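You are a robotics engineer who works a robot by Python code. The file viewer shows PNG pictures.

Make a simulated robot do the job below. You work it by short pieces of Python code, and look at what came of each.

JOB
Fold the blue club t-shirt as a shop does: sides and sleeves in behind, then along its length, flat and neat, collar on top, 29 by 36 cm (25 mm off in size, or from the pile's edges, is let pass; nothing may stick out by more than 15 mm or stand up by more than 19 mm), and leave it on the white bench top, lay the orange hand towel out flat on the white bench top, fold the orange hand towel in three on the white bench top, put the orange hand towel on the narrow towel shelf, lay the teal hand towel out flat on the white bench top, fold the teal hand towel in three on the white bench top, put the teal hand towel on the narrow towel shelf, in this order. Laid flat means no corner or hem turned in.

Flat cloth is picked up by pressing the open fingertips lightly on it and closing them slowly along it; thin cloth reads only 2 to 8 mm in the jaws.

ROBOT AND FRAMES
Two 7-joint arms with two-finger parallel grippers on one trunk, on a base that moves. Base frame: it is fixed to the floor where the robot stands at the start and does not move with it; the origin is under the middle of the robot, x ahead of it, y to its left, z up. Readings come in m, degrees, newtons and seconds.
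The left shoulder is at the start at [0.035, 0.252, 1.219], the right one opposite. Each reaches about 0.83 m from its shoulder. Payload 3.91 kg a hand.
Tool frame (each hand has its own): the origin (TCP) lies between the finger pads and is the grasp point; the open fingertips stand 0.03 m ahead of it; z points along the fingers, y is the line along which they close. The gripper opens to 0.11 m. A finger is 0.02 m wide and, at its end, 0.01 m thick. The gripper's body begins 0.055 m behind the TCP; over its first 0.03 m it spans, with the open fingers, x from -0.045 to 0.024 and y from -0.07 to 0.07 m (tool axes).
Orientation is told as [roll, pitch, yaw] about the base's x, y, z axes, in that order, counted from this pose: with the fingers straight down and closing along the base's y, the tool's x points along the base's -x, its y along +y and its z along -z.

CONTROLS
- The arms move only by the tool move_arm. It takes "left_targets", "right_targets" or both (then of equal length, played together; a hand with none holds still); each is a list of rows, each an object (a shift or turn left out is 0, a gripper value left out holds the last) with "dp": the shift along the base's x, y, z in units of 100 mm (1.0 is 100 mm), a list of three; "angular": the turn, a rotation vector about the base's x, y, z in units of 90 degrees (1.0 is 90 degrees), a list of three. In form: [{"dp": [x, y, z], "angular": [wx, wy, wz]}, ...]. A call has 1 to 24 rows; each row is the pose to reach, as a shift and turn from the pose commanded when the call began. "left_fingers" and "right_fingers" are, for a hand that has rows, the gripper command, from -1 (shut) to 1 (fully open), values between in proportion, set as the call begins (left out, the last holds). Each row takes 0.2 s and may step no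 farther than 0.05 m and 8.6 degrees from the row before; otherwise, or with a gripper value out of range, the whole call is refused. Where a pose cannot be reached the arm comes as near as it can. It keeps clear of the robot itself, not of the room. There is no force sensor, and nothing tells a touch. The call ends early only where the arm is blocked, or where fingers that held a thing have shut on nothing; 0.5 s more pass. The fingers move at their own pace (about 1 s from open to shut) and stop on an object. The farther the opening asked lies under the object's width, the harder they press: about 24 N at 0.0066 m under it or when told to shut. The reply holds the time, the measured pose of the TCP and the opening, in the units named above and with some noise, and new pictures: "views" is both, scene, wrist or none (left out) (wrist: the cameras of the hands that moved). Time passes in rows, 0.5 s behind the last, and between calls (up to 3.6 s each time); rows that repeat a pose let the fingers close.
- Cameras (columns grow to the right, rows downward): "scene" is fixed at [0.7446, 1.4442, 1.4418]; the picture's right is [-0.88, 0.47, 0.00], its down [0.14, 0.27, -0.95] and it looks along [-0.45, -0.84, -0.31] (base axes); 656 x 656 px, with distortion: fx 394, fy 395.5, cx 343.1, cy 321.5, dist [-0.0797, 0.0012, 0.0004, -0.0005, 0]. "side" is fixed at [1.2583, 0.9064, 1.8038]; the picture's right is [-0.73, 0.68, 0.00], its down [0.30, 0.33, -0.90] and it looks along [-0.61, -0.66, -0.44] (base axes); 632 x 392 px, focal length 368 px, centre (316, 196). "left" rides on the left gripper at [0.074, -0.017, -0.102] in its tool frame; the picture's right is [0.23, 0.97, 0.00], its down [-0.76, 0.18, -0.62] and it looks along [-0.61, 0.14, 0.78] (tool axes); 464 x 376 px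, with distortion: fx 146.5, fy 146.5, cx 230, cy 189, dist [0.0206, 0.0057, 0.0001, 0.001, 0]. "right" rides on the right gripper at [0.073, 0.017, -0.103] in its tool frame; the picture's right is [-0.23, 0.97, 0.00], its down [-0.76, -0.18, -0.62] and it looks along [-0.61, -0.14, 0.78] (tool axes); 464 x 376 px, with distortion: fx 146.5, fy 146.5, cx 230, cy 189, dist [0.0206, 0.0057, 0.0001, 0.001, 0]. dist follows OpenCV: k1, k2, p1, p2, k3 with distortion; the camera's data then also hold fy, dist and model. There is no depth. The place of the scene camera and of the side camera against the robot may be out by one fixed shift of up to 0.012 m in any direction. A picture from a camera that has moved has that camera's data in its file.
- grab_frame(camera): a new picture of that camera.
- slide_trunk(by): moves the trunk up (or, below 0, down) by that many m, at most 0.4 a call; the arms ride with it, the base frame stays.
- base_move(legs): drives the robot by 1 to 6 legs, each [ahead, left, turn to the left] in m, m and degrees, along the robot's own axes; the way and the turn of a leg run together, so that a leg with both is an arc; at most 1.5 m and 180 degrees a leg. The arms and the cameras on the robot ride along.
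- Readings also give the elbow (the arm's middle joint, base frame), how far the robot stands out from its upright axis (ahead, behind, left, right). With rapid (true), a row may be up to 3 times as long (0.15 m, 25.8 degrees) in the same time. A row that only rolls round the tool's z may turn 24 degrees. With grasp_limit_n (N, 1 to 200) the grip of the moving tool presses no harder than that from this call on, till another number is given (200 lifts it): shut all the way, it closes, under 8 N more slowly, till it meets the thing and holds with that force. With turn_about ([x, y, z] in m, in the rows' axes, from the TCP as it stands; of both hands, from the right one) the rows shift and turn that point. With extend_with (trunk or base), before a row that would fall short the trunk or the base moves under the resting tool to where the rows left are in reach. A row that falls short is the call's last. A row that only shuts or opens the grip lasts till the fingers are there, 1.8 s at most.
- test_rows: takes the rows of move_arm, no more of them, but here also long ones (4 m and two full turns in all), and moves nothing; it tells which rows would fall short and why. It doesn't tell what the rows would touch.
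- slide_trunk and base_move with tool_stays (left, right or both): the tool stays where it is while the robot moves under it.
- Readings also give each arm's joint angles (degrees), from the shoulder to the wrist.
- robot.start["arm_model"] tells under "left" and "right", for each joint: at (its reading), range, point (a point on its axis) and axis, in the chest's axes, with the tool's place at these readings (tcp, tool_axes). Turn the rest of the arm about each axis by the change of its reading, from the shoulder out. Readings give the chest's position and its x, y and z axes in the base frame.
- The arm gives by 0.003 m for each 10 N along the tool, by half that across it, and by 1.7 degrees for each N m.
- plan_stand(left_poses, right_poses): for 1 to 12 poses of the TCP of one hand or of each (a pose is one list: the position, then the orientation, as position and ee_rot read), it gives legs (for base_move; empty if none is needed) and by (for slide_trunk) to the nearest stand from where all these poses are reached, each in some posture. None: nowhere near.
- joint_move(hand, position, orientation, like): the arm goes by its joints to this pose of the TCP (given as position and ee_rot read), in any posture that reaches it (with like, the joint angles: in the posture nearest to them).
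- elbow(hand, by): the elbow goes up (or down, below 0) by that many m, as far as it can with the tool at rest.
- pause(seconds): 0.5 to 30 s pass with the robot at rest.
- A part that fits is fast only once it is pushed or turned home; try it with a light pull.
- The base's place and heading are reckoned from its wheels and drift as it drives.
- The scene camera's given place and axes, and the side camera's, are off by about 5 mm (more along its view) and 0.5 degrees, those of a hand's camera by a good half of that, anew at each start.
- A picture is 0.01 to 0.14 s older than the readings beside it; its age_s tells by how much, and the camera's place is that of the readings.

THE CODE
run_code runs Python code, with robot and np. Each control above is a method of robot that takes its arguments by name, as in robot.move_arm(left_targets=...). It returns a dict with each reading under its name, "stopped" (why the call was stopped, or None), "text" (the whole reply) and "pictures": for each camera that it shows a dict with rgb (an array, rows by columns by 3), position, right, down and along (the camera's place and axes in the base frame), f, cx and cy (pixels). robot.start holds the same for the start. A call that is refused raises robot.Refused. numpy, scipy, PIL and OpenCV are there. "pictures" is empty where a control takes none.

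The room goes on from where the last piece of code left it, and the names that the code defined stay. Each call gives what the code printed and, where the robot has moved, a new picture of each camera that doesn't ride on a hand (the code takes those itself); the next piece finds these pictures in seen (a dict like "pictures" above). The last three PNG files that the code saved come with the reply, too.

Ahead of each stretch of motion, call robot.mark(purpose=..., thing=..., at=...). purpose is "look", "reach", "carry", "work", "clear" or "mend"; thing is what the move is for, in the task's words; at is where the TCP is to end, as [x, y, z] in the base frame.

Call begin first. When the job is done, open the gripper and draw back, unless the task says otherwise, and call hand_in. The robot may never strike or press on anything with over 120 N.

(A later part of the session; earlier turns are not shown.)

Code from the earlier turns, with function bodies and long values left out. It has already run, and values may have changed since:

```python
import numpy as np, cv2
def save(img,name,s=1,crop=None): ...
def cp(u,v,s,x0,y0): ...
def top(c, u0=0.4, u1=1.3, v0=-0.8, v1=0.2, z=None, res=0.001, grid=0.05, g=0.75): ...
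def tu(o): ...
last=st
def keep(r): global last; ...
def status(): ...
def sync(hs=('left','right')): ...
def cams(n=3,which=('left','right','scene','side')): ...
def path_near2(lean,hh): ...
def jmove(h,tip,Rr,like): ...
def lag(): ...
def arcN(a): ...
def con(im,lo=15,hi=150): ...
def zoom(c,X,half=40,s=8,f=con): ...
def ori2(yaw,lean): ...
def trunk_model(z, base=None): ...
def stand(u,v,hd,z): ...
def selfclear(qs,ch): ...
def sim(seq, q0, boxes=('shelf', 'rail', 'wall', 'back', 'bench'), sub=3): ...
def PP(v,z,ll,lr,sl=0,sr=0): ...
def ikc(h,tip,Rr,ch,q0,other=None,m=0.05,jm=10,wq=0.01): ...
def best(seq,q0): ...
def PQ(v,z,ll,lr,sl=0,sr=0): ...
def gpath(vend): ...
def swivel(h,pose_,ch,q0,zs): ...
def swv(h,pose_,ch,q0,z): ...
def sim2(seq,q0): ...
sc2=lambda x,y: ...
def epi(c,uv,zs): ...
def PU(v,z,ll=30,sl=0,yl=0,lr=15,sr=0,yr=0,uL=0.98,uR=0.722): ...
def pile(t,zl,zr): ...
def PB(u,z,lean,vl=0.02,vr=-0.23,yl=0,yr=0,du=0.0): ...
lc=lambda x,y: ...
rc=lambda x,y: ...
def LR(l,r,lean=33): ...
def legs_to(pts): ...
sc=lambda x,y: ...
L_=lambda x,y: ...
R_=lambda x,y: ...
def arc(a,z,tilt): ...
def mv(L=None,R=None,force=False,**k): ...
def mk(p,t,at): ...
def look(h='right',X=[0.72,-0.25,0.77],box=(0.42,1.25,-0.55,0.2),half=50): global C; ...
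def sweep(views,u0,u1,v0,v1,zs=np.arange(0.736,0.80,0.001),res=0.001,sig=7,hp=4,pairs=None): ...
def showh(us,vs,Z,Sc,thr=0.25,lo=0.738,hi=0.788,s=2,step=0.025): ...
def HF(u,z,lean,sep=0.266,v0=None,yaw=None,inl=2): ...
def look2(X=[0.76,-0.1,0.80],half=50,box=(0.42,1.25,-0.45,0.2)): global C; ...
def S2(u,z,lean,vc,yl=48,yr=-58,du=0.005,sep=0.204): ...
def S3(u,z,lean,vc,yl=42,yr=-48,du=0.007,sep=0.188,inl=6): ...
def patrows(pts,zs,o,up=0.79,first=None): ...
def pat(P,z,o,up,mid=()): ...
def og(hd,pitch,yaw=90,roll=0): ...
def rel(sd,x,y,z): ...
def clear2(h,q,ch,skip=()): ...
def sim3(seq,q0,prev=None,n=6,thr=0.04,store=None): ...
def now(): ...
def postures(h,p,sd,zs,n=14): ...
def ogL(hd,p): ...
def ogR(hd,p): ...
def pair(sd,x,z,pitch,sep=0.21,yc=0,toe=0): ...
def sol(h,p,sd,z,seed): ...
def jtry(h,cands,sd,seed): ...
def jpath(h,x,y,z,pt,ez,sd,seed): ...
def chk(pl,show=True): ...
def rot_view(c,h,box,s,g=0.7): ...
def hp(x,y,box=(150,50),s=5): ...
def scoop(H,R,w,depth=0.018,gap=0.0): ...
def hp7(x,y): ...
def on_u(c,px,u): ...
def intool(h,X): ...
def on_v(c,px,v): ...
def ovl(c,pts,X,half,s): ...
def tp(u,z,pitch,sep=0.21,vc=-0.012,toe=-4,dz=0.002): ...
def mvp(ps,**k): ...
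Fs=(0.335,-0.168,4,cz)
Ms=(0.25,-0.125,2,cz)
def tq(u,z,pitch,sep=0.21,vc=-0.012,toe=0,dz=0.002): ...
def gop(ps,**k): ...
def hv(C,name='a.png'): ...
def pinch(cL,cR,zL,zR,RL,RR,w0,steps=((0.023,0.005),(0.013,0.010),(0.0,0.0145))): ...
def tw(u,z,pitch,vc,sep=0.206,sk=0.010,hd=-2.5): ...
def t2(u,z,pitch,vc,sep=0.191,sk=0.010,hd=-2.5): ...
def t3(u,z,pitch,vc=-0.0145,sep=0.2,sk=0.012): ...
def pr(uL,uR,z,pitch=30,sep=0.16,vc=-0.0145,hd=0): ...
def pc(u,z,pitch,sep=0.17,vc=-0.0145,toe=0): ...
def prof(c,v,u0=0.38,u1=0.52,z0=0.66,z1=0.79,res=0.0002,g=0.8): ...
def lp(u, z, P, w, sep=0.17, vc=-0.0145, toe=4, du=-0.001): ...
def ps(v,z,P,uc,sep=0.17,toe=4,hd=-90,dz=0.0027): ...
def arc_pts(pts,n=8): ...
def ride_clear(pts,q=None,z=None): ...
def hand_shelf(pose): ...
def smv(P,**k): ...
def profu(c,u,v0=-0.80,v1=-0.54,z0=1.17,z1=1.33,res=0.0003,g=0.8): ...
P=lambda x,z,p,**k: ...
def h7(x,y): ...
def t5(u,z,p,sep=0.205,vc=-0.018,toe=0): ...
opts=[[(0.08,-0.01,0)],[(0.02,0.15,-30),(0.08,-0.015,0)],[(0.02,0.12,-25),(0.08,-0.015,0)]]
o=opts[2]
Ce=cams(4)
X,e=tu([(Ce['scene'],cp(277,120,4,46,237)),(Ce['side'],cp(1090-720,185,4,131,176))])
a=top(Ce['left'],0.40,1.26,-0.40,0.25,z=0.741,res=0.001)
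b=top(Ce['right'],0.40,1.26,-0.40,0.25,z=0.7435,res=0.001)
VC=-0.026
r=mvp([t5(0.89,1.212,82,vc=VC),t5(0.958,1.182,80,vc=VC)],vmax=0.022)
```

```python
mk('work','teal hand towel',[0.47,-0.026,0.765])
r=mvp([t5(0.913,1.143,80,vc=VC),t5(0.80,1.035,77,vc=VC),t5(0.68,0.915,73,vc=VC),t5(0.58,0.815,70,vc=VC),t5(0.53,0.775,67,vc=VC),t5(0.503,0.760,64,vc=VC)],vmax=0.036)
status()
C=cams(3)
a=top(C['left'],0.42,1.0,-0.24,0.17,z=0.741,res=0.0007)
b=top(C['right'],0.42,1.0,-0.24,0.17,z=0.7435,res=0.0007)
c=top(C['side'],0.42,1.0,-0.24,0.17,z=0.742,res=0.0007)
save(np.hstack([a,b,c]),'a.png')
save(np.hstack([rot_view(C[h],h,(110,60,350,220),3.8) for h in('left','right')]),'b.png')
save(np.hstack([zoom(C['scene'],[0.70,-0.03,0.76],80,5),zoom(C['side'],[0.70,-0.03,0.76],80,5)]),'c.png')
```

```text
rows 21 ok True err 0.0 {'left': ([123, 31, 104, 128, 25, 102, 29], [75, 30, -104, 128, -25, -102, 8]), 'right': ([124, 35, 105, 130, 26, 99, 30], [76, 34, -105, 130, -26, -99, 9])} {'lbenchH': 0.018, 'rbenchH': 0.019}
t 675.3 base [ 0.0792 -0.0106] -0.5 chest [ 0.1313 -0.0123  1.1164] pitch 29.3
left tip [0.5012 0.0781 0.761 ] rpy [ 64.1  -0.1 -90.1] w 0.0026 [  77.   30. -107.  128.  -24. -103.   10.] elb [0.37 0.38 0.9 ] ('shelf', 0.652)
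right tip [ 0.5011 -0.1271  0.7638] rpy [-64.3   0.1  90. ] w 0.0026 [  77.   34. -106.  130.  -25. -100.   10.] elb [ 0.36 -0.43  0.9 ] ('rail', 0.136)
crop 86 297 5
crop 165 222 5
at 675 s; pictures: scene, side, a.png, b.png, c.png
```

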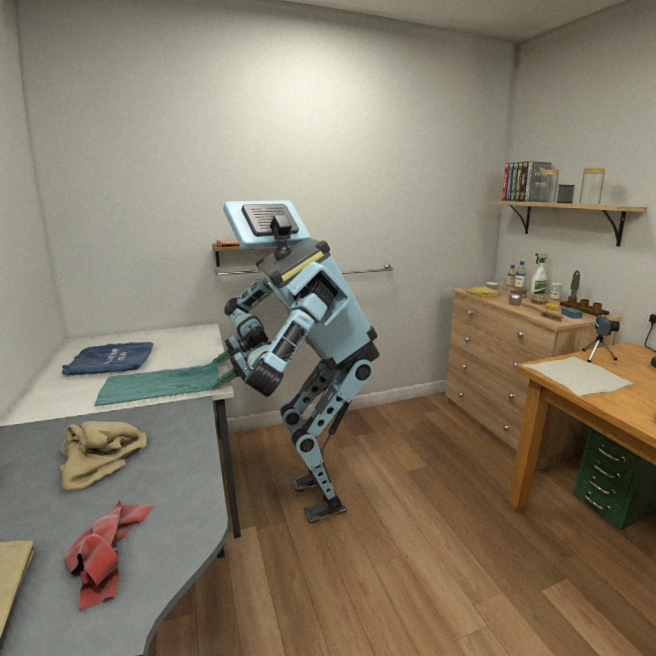

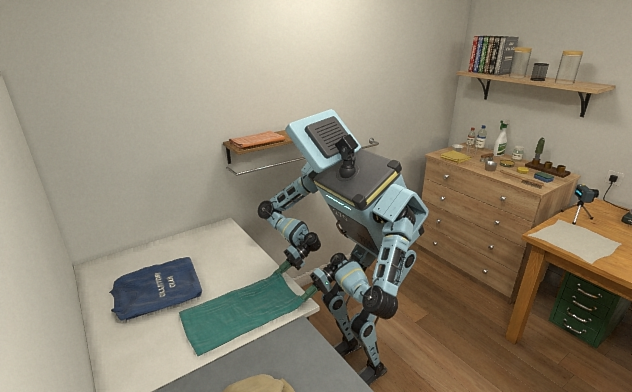

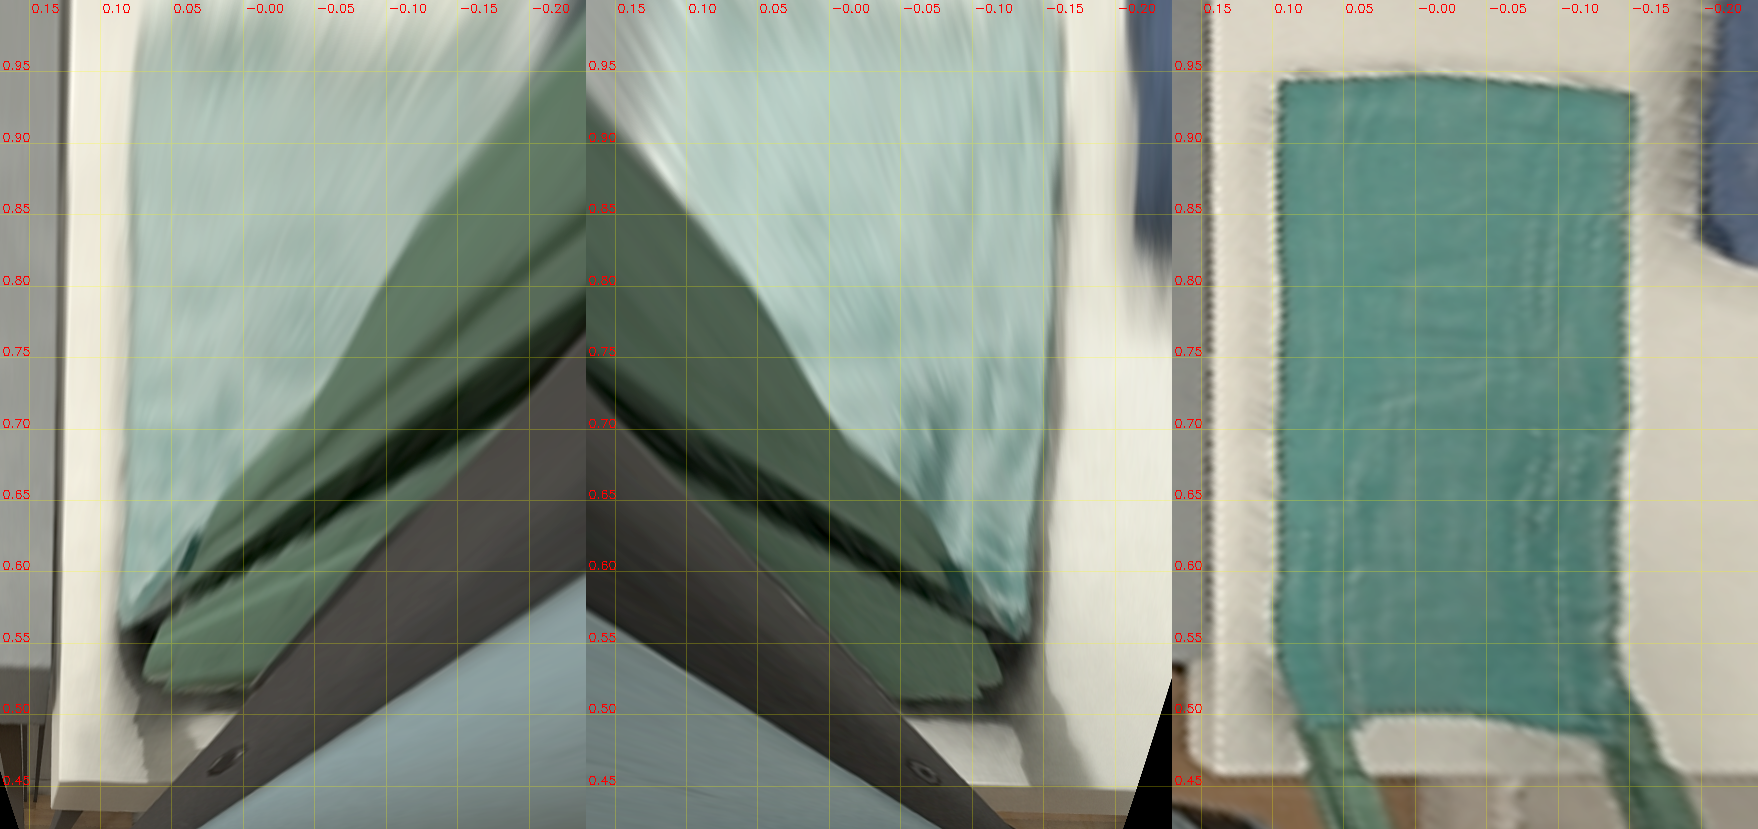

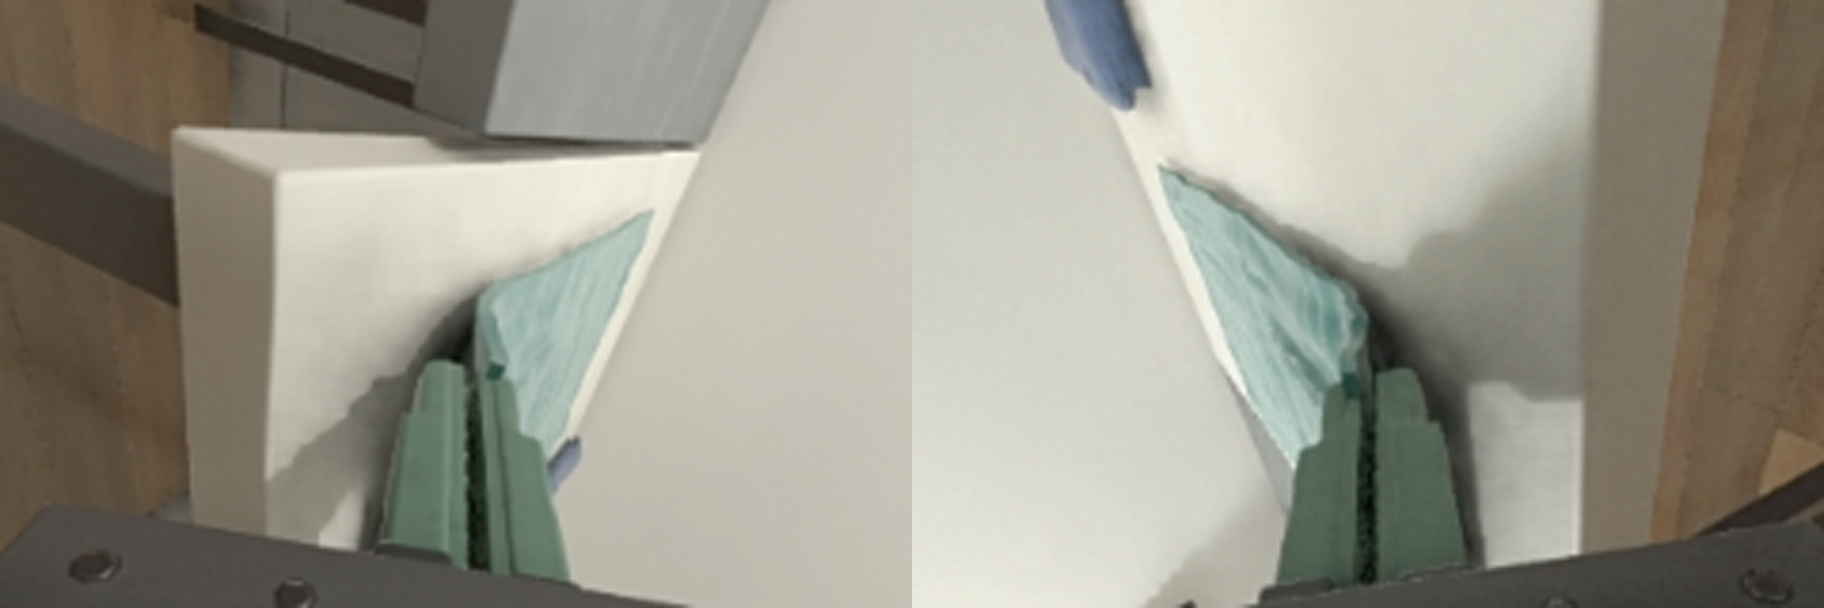

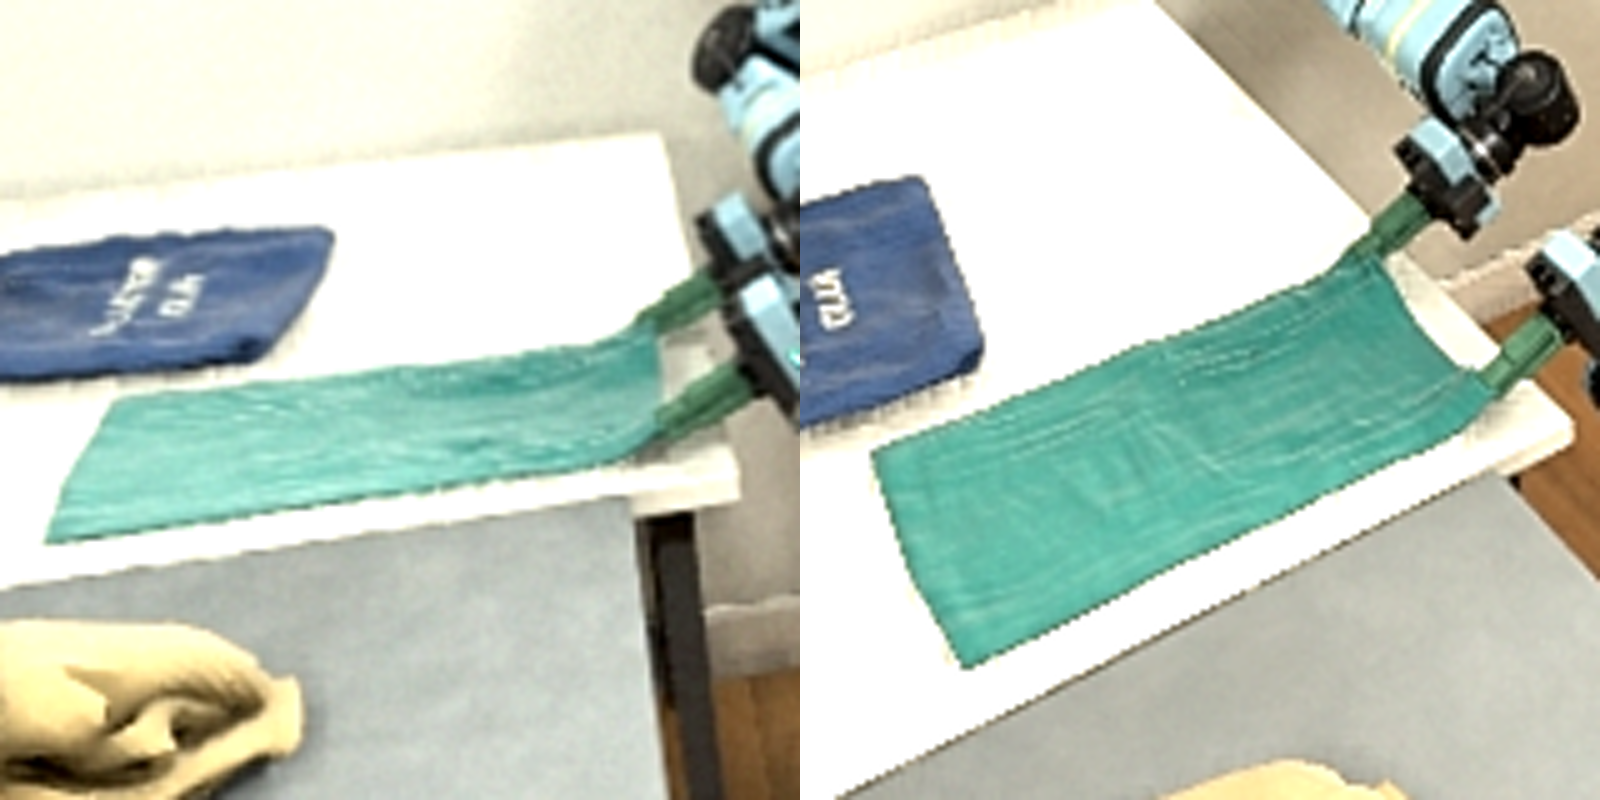

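```python
r=mvp([t5(0.487,0.755,64,sep=0.207,vc=VC)],vmax=0.008)
mk('clear','teal hand towel',[0.68,0.08,0.86])
r=gop([t5(0.487,0.757,64,sep=0.207,vc=VC)],wl=0.014,wr=0.014)
r=mvp([t5(0.474,0.758,64,sep=0.222,vc=VC),t5(0.464,0.762,63,sep=0.24,vc=VC),t5(0.468,0.785,60,sep=0.25,vc=VC)],vmax=0.012)
status()
C=cams(3)
a=top(C['left'],0.42,1.0,-0.24,0.17,z=0.741,res=0.0007)
b=top(C['right'],0.42,1.0,-0.24,0.17,z=0.7435,res=0.0007)
c=top(C['side'],0.42,1.0,-0.24,0.17,z=0.742,res=0.0007)
save(np.hstack([a,b,c]),'a.png')
save(np.hstack([rot_view(C[h],h,(110,60,350,220),3.8) for h in('left','right')]),'b.png')
save(np.hstack([zoom(C['scene'],[0.70,-0.03,0.76],80,5),zoom(C['side'],[0.70,-0.03,0.76],80,5)]),'c.png')
```

```text
rows 3 ok True err 0.0 {'left': ([77, 29, 108, 129, 26, 105, 11], [76, 29, -108, 129, -26, -105, 11]), 'right': ([77, 34, 108, 131, 27, 101, 10], [76, 34, -108, 131, -27, -101, 10])} {}
rows 1 ok True err 0.0 {'left': ([76, 29, 108, 129, 26, 105, 10], [76, 29, -108, 129, -26, -105, 10]), 'right': ([76, 34, 108, 131, 27, 102, 10], [76, 34, -108, 131, -27, -102, 10])} {}
rows 6 ok True err 0.0 {'left': ([77, 33, 110, 139, 28, 109, 10], [77, 33, -106, 139, -22, -109, 7]), 'right': ([77, 39, 110, 141, 30, 104, 10], [77, 39, -106, 141, -23, -104, 7])} {}
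t 678.6 base [ 0.0792 -0.0106] -0.5 chest [ 0.1315 -0.0124  1.1156] pitch 29.3
left tip [0.4659 0.1005 0.7858] rpy [ 60.1  -0.2 -90.2] w 0.0137 [  74.   34. -104.  139.  -24. -108.    5.] elb [0.35 0.4  0.9 ] ('shelf', 0.657)
right tip [ 0.4664 -0.1491  0.7884] rpy [-59.9   0.2  90.2] w 0.0137 [  78.   38. -106.  141.  -22. -105.    7.] elb [ 0.35 -0.45  0.91] ('rail', 0.114)
crop 86 297 5
crop 165 222 5
at 679 s; pictures: scene, side, a.png, b.png, c.png
```

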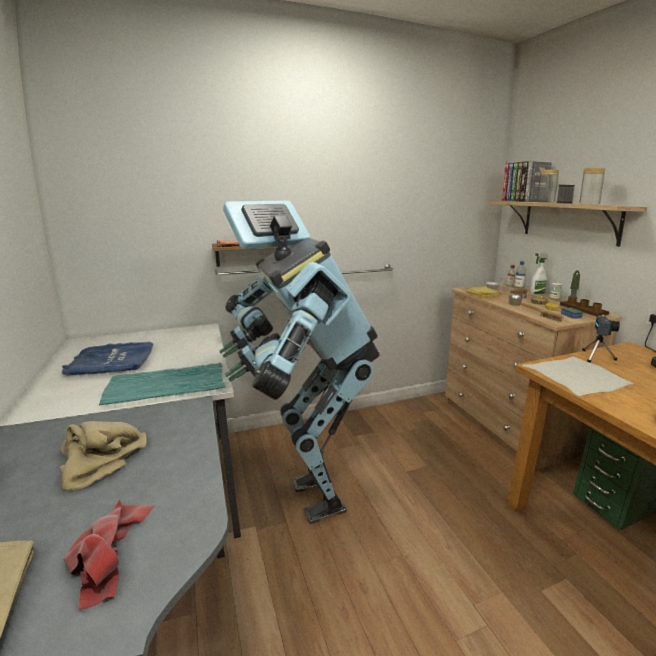

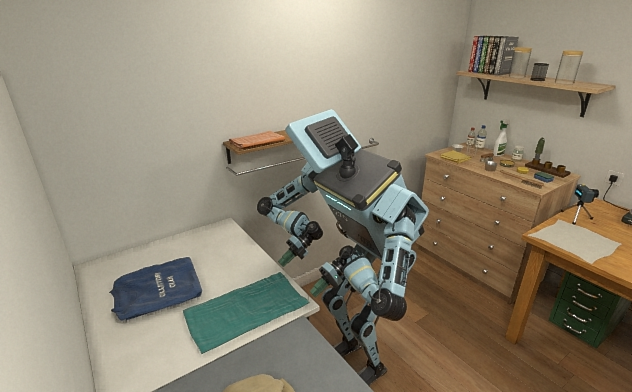

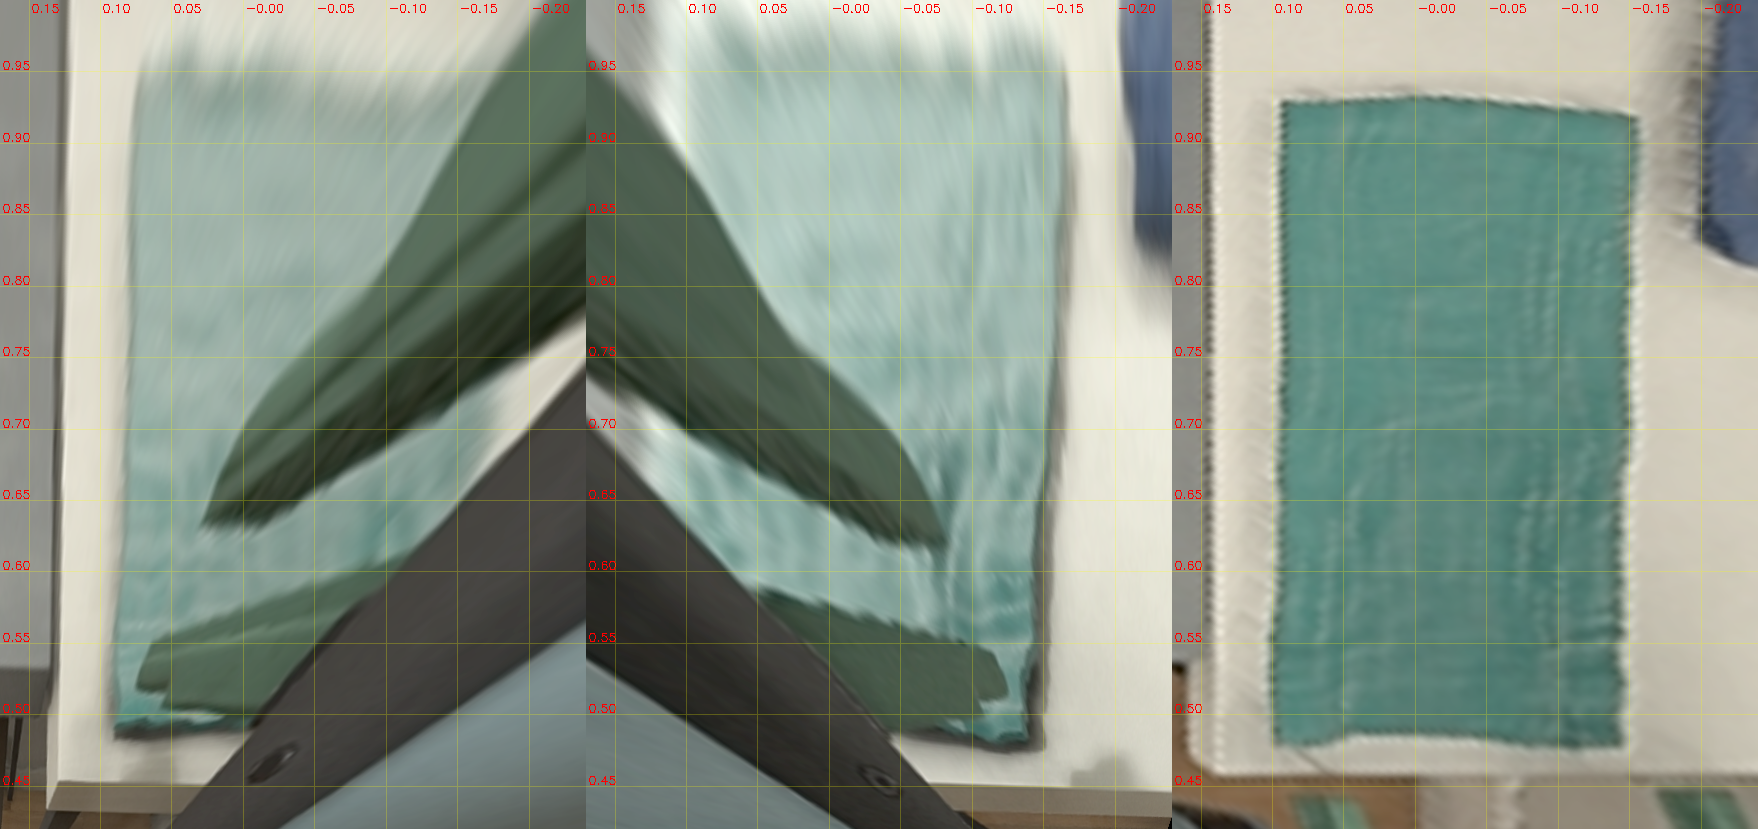

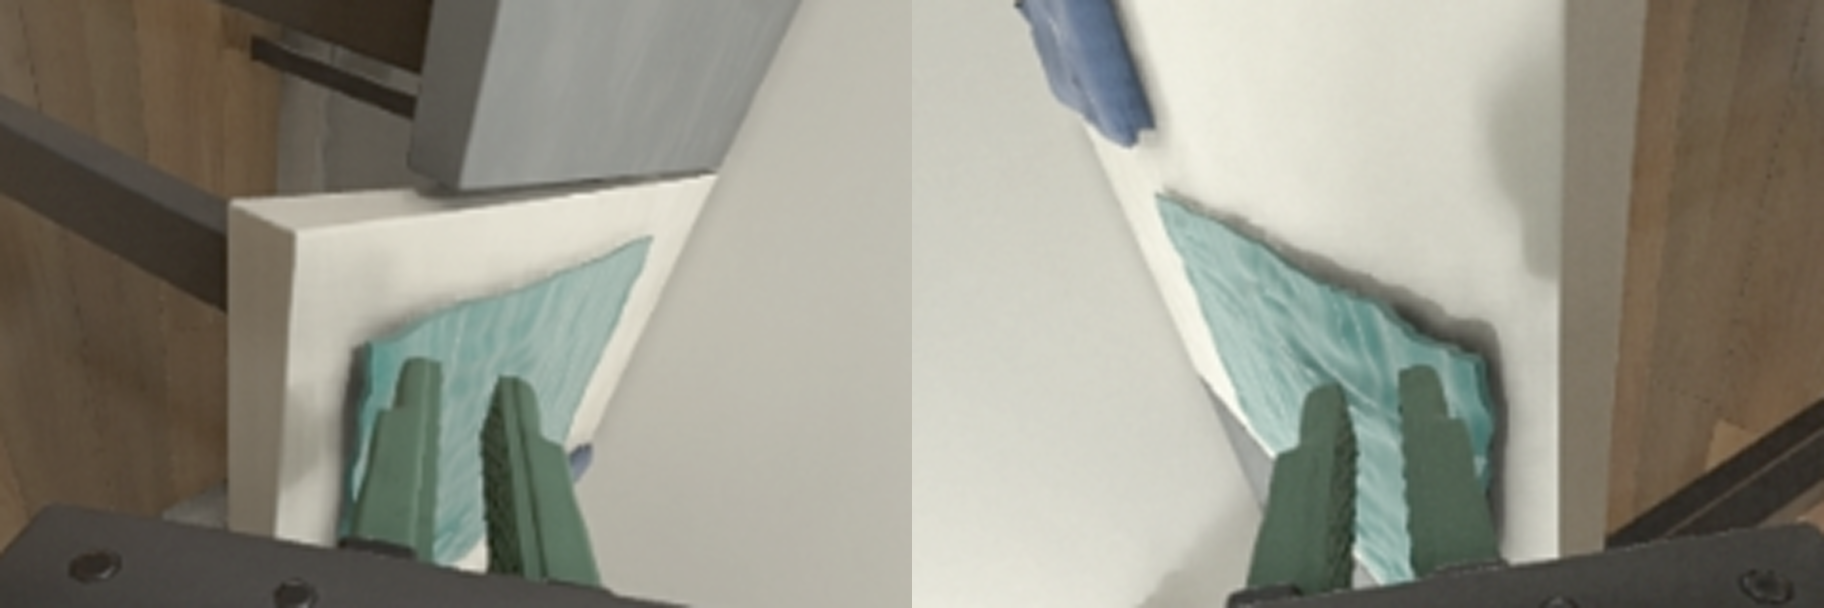

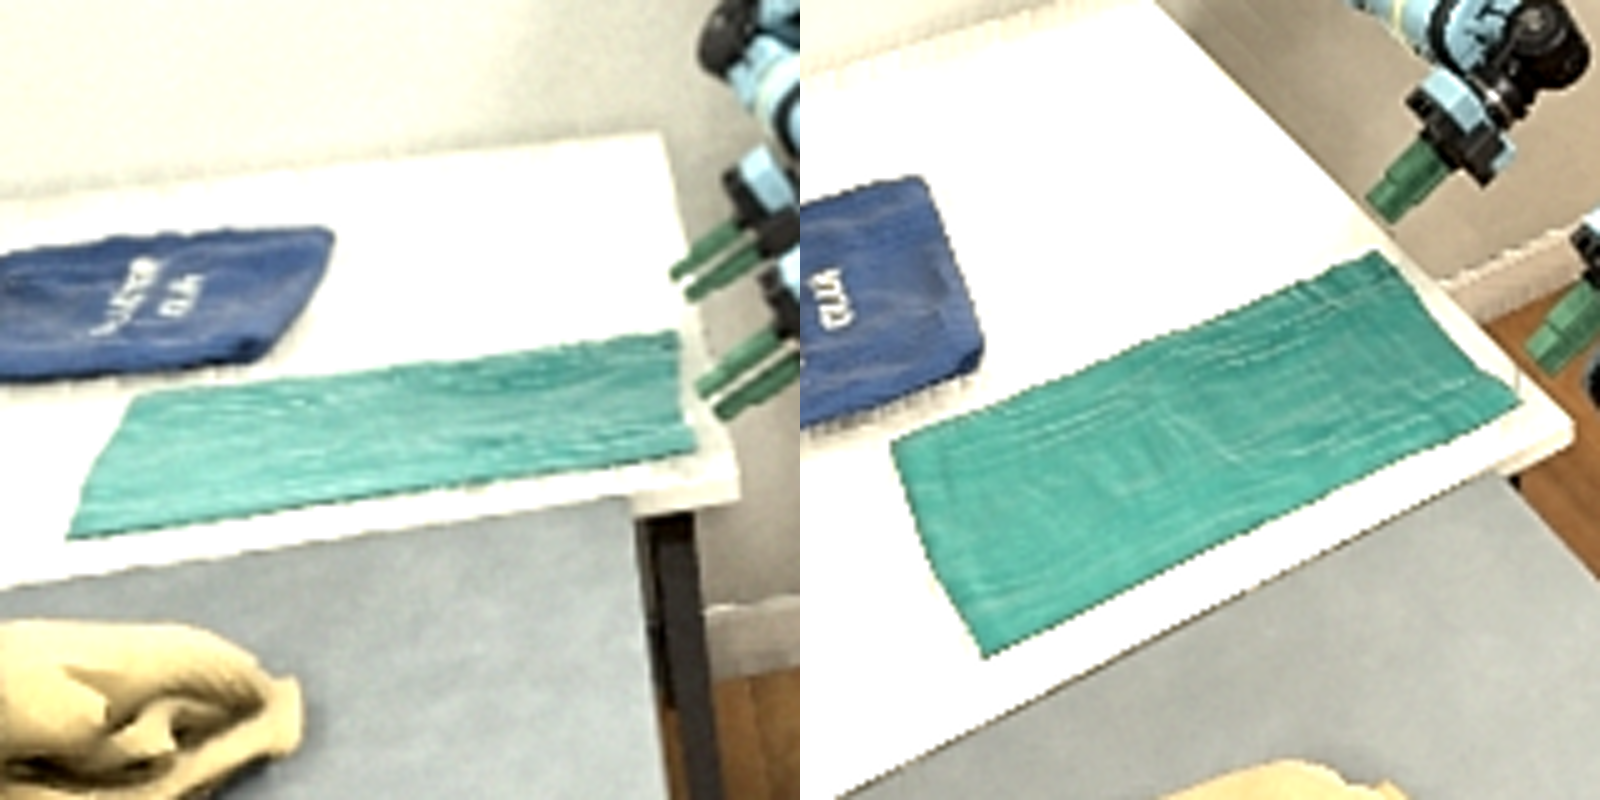

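```python
q0,pv=now(); S0=pv[0]; print(Ms,Fs)
Ms2=(0.244,-0.131,2); Fs2=(0.327,-0.174,4)
def hp2(sd,x,y,z,p,sep=0.205,hd=-4): return (rel(sd,x,y+sep/2,z),ogL(sd[2]+hd,p)),(rel(sd,x,y-sep/2,z),ogR(sd[2]+hd,p))
st=[]
_=sim3([(S0,)+t5(0.54,0.82,45,sep=0.24,vc=-0.01),(S0,)+t5(0.62,0.835,20,sep=0.215,vc=0.035),(S0,)+hp2(S0,0.59,0.095,0.82,0),(Ms2+(S0[3],),None,None),(Fs2+(S0[3],),None,None),
        (Fs2+(S0[3],),([0.917,0.063,0.74],ogL(0,-6)),([0.906,-0.139,0.742],ogR(-3,-6)))],q0,pv,store=st)
print(ride_clear([Ms2,Fs2],q=st[2][0]))
```

```text
(0.25, -0.125, 2, 1.117) (0.335, -0.168, 4, 1.117)
(0.079, -0.011, -0.5, 1.116) [0.54 0.11 0.82] [ 0.54 -0.13  0.82]  {}
       l [ 84  37 -84 135  14 -99  -2] j6 98-106 j4<138 [0.38 0.42 0.95] r [ 88  36 -87 135  16 -98   0] j6 98-103 j4<140 [ 0.39 -0.44  0.96]
(0.079, -0.011, -0.5, 1.116) [0.62 0.14 0.84] [ 0.62 -0.07  0.84]  {}
       l [ 93  37 -70 111  54 -93 -23] j6 92-96 j4<132 [0.41 0.42 0.99] r [ 96  21 -74 102  51 -96 -17] j6 95-97 j4<130 [ 0.44 -0.36  0.99]
(0.079, -0.011, -0.5, 1.116) [0.67 0.18 0.82] [ 0.67 -0.02  0.82]  {}
       l [ 98  30 -68  80  70 -97 -49] j6 93-97 j4<106 [0.44 0.38 1.01] r [101   3 -70  61  65 -97 -32] j6 96-97 j4<96 [ 0.46 -0.25  1.01]
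(0.244, -0.131, 2.0, 1.116) [0.83 0.09 0.82] [ 0.83 -0.12  0.82]  {}
       l [ 98  30 -68  80  70 -97 -49] j6 97-97 j4<79 [0.58 0.28 1.01] r [101   3 -70  61  65 -97 -32] j6 97-97 j4<61 [ 0.64 -0.36  1.01]
(0.327, -0.174, 4.0, 1.116) [0.9  0.06 0.82] [ 0.92 -0.14  0.82]  {}
       l [ 98  30 -68  80  70 -97 -49] j6 97-97 j4<79 [0.65 0.24 1.01] r [101   3 -70  61  65 -97 -32] j6 97-97 j4<61 [ 0.73 -0.39  1.01]
(0.327, -0.174, 4.0, 1.116) [0.92 0.06 0.74] [ 0.91 -0.14  0.74]  {}
       l [ 95  22 -71  61  70 -92 -58] j6 92-96 j4<77 [0.66 0.2  0.99] r [ 95  -1 -71  50  65 -92 -36] j6 92-96 j4<59 [ 0.72 -0.36  0.98]
({'rshelf': 0.069}, np.float64(0.333))
at 679 s; pictures: none, as the robot has not moved
```

```python
mk('reach','teal hand towel',[0.912,-0.038,0.77])
r=mvp([t5(0.54,0.82,45,sep=0.24,vc=-0.01),t5(0.62,0.83,20,sep=0.215,vc=0.035),hp2(S0,0.588,0.095,0.805,-2)],vmax=0.04,wl=0.033,wr=0.033)
status()
if r is not None and not r['stopped']:
    print(ride_clear([Ms2,Fs2]))
    r=keep(robot.base_move(legs=legs_to([Ms2,Fs2]))); print(r['stopped']); sync(); status()
C=cams(3)
a=top(C['left'],0.70,1.02,-0.24,0.17,z=0.741,res=0.0005)
b=top(C['right'],0.70,1.02,-0.24,0.17,z=0.7435,res=0.0005)
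save(np.hstack([a,b]),'a.png')
```

```text
rows 10 ok True err 0.0 {'left': ([97, 39, 97, 140, 70, 106, 50], [97, 29, -68, 78, 70, -98, -50]), 'right': ([100, 38, 100, 141, 64, 103, 33], [100, 2, -69, 59, 64, -98, -33])} {}
t 681.3 base [ 0.0791 -0.0107] -0.5 chest [ 0.1313 -0.0125  1.1156] pitch 29.3
left tip [0.6667 0.1831 0.8064] rpy [ -1.8   0.  -94.5] w 0.0326 [ 98.  30. -69.  79.  71. -97. -49.] elb [0.44 0.38 1.01] ('back', 0.5)
right tip [ 0.6647 -0.0213  0.8058] rpy [ 2.1  0.2 85.7] w 0.0326 [100.   1. -69.  59.  65. -98. -33.] elb [ 0.46 -0.25  1.  ] ('shelf', 0.218)
({'rshelf': 0.069}, np.float64(0.333))
None
t 684.1 base [ 0.3214 -0.174 ] 3.7 chest [ 0.3736 -0.1703  1.1156] pitch 29.4
left tip [0.8924 0.0665 0.806 ] rpy [ -1.8   0.  -90. ] w 0.0326 [ 98.  30. -69.  79.  71. -97. -49.] elb [0.65 0.25 1.01] ('back', 0.273)
right tip [ 0.906  -0.1381  0.8055] rpy [ 2.1  0.2 90.1] w 0.0326 [100.   2. -69.  60.  65. -98. -33.] elb [ 0.72 -0.38  1.01] ('shelf', 0.069)
at 684 s; pictures: scene, side, a.png
```

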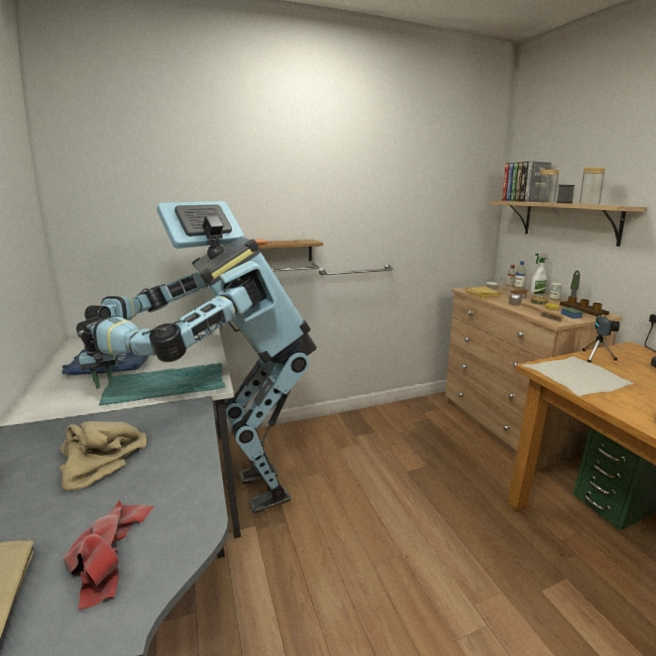

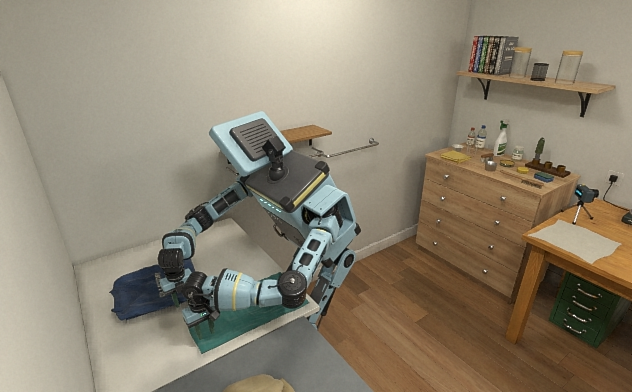

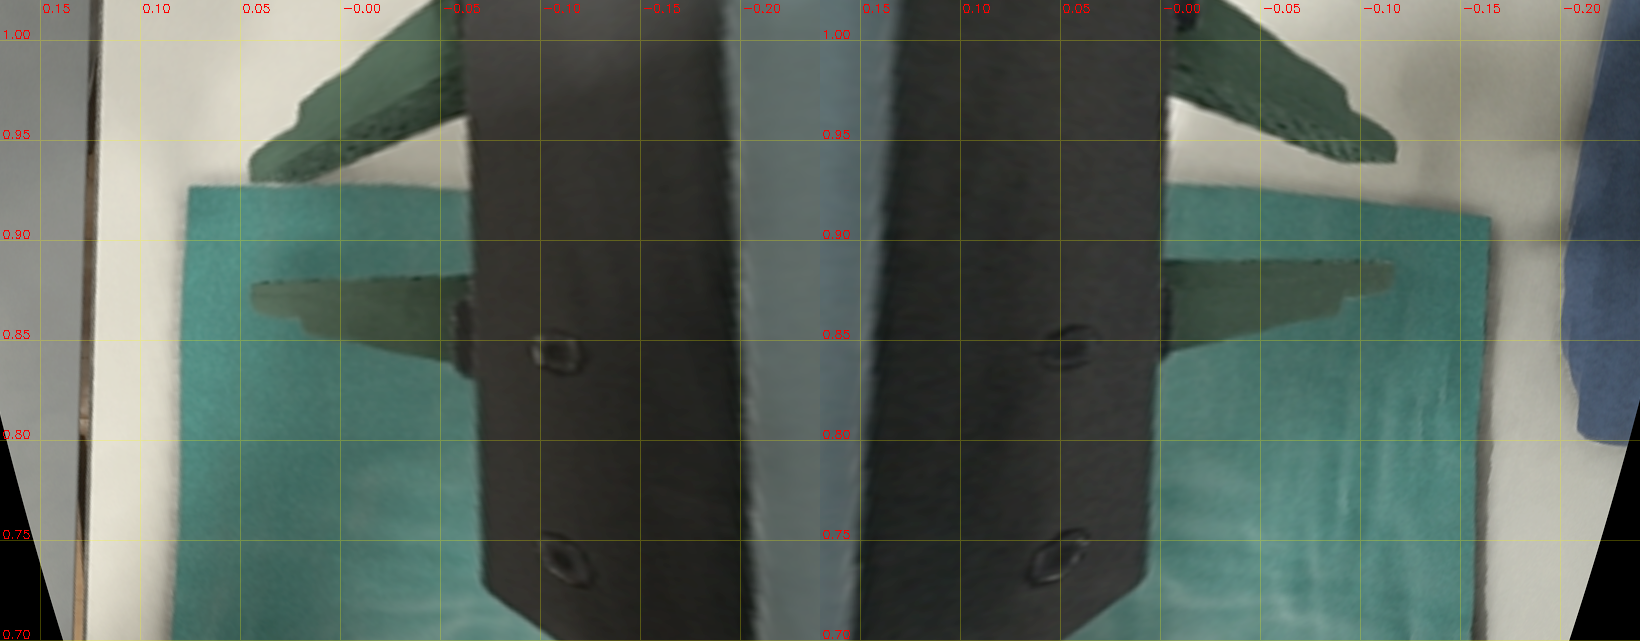

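```python
RL=ogL(0,-6); RR=ogR(-5,-6)
cL=[0.922,0.059]; cR=[0.908,-0.148]
r=mv(L=[([cL[0]-0.004,cL[1],0.77],RL),([cL[0],cL[1],0.752],RL),([cL[0],cL[1],0.7385],RL)],R=[([cR[0],cR[1],0.772],RR),([cR[0],cR[1],0.7547],RR),([cR[0],cR[1],0.7412],RR)],vmax=0.018)
status(); lag()
C=cams(2,('left','right')); hv(C,'a.png')
```

```text
rows 5 ok True err 0.0 {'left': ([98, 28, 72, 74, 71, 97, 60], [96, 20, -72, 57, 70, -91, -60]), 'right': ([99, 2, 70, 58, 65, 97, 35], [96, -1, -70, 50, 64, -92, -35])} {}
t 685.3 base [ 0.3217 -0.1742] 3.7 chest [ 0.3723 -0.1706  1.1158] pitch 29.3
left tip [0.9217 0.0595 0.7409] rpy [ -5.9   0.1 -90. ] w 0.0326 [ 96.  20. -71.  57.  69. -92. -60.] elb [0.67 0.19 0.99] ('back', 0.237)
right tip [ 0.908  -0.1478  0.7443] rpy [ 6.  -0.2 85. ] w 0.0326 [ 96.  -1. -69.  49.  64. -93. -35.] elb [ 0.71 -0.37  0.98] ('shelf', 0.069)
l cmd [0.922  0.059  0.7385] meas [0.9217 0.0595 0.7409] w 0.0326 | r cmd [ 0.908  -0.148   0.7412] meas [ 0.908  -0.1478  0.7443] w 0.0326
at 685 s; pictures: scene, side, a.png
```

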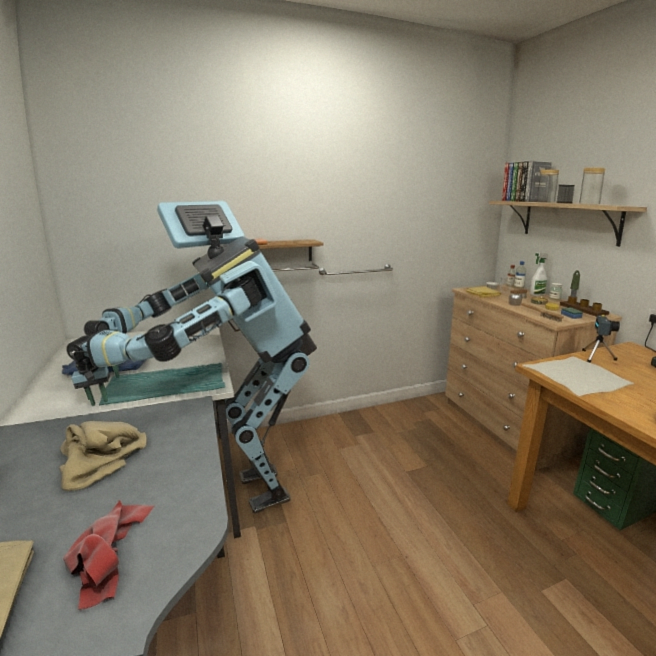

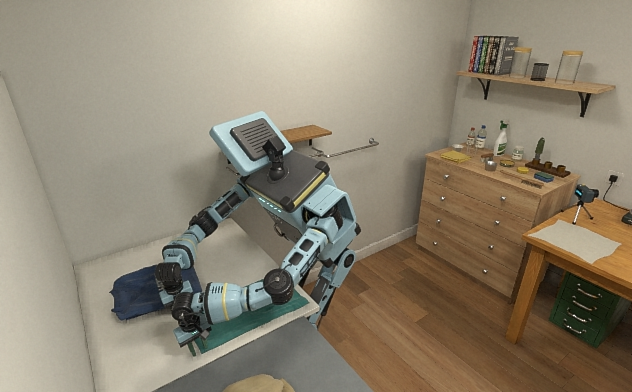

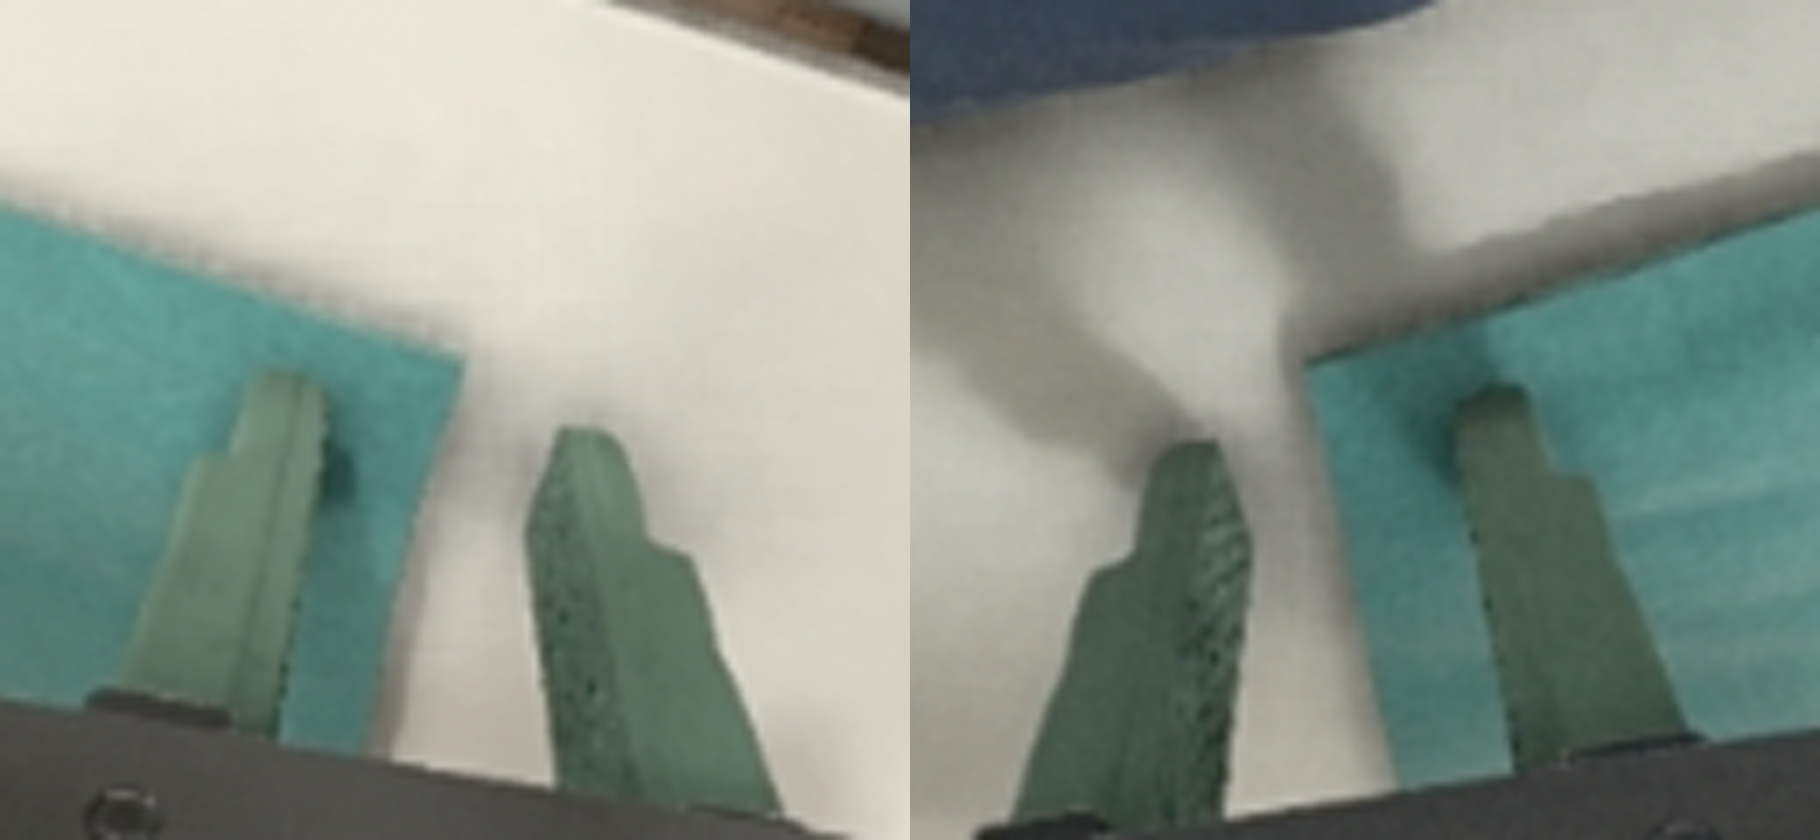

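```python
r=pinch(cL,cR,0.7385,0.7412,RL,RR,0.033)
status()
C=cams(2,('left','right')); hv(C,'p1.png')
if min(last['left_grip_width'],last['right_grip_width'])>0.0022:
    mk('work','teal hand towel',[0.63,-0.03,0.78])
    r=mv(L=[([0.9025,0.059,0.750],ogL(0,-5)),([0.891,0.0595,0.772],ogL(-1,-2))],R=[([0.8885,-0.148,0.752],ogR(-5,-5)),([0.8785,-0.147,0.774],ogR(-4,-2))],vmax=0.015)
    status()
    C=cams(3); hv(C,'a.png')
    save(np.hstack([zoom(C['scene'],[0.8,-0.03,0.76],60,6),zoom(C['side'],[0.8,-0.03,0.76],60,6)]),'c.png')
```

```text
t 687.5 base [ 0.3217 -0.1742] 3.7 chest [ 0.3725 -0.1704  1.1159] pitch 29.3
left tip [0.9076 0.0582 0.7417] rpy [ -6.1  -0.3 -90.1] w 0.0074 [ 95.  23. -71.  63.  70. -93. -57.] elb [0.66 0.2  0.98] ('back', 0.25)
right tip [ 0.8944 -0.1478  0.7454] rpy [ 5.5 -0.1 85.1] w 0.0063 [ 94.   2. -69.  56.  63. -94. -32.] elb [ 0.71 -0.38  0.97] ('shelf', 0.069)
rows 4 ok True err 0.0 {'left': ([95, 29, 71, 77, 69, 94, 55], [95, 29, -70, 77, 69, -94, -51]), 'right': ([94, 5, 69, 69, 63, 97, 30], [94, 5, -69, 69, 62, -97, -25])} {}
t 689.4 base [ 0.3217 -0.1742] 3.7 chest [ 0.3734 -0.1702  1.1158] pitch 29.3
left tip [0.8905 0.0595 0.7722] rpy [ -2.    0.1 -91.2] w 0.0026 [ 95.  29. -69.  77.  68. -94. -51.] elb [0.65 0.24 0.99] ('back', 0.275)
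right tip [ 0.8776 -0.1468  0.7748] rpy [ 2.   0.1 85.9] w 0.0033 [ 94.   5. -69.  69.  62. -98. -25.] elb [ 0.71 -0.4   0.97] ('shelf', 0.069)
crop 79 320 6
crop 162 252 6
at 689 s; pictures: scene, side, p1.png, a.png, c.png
```

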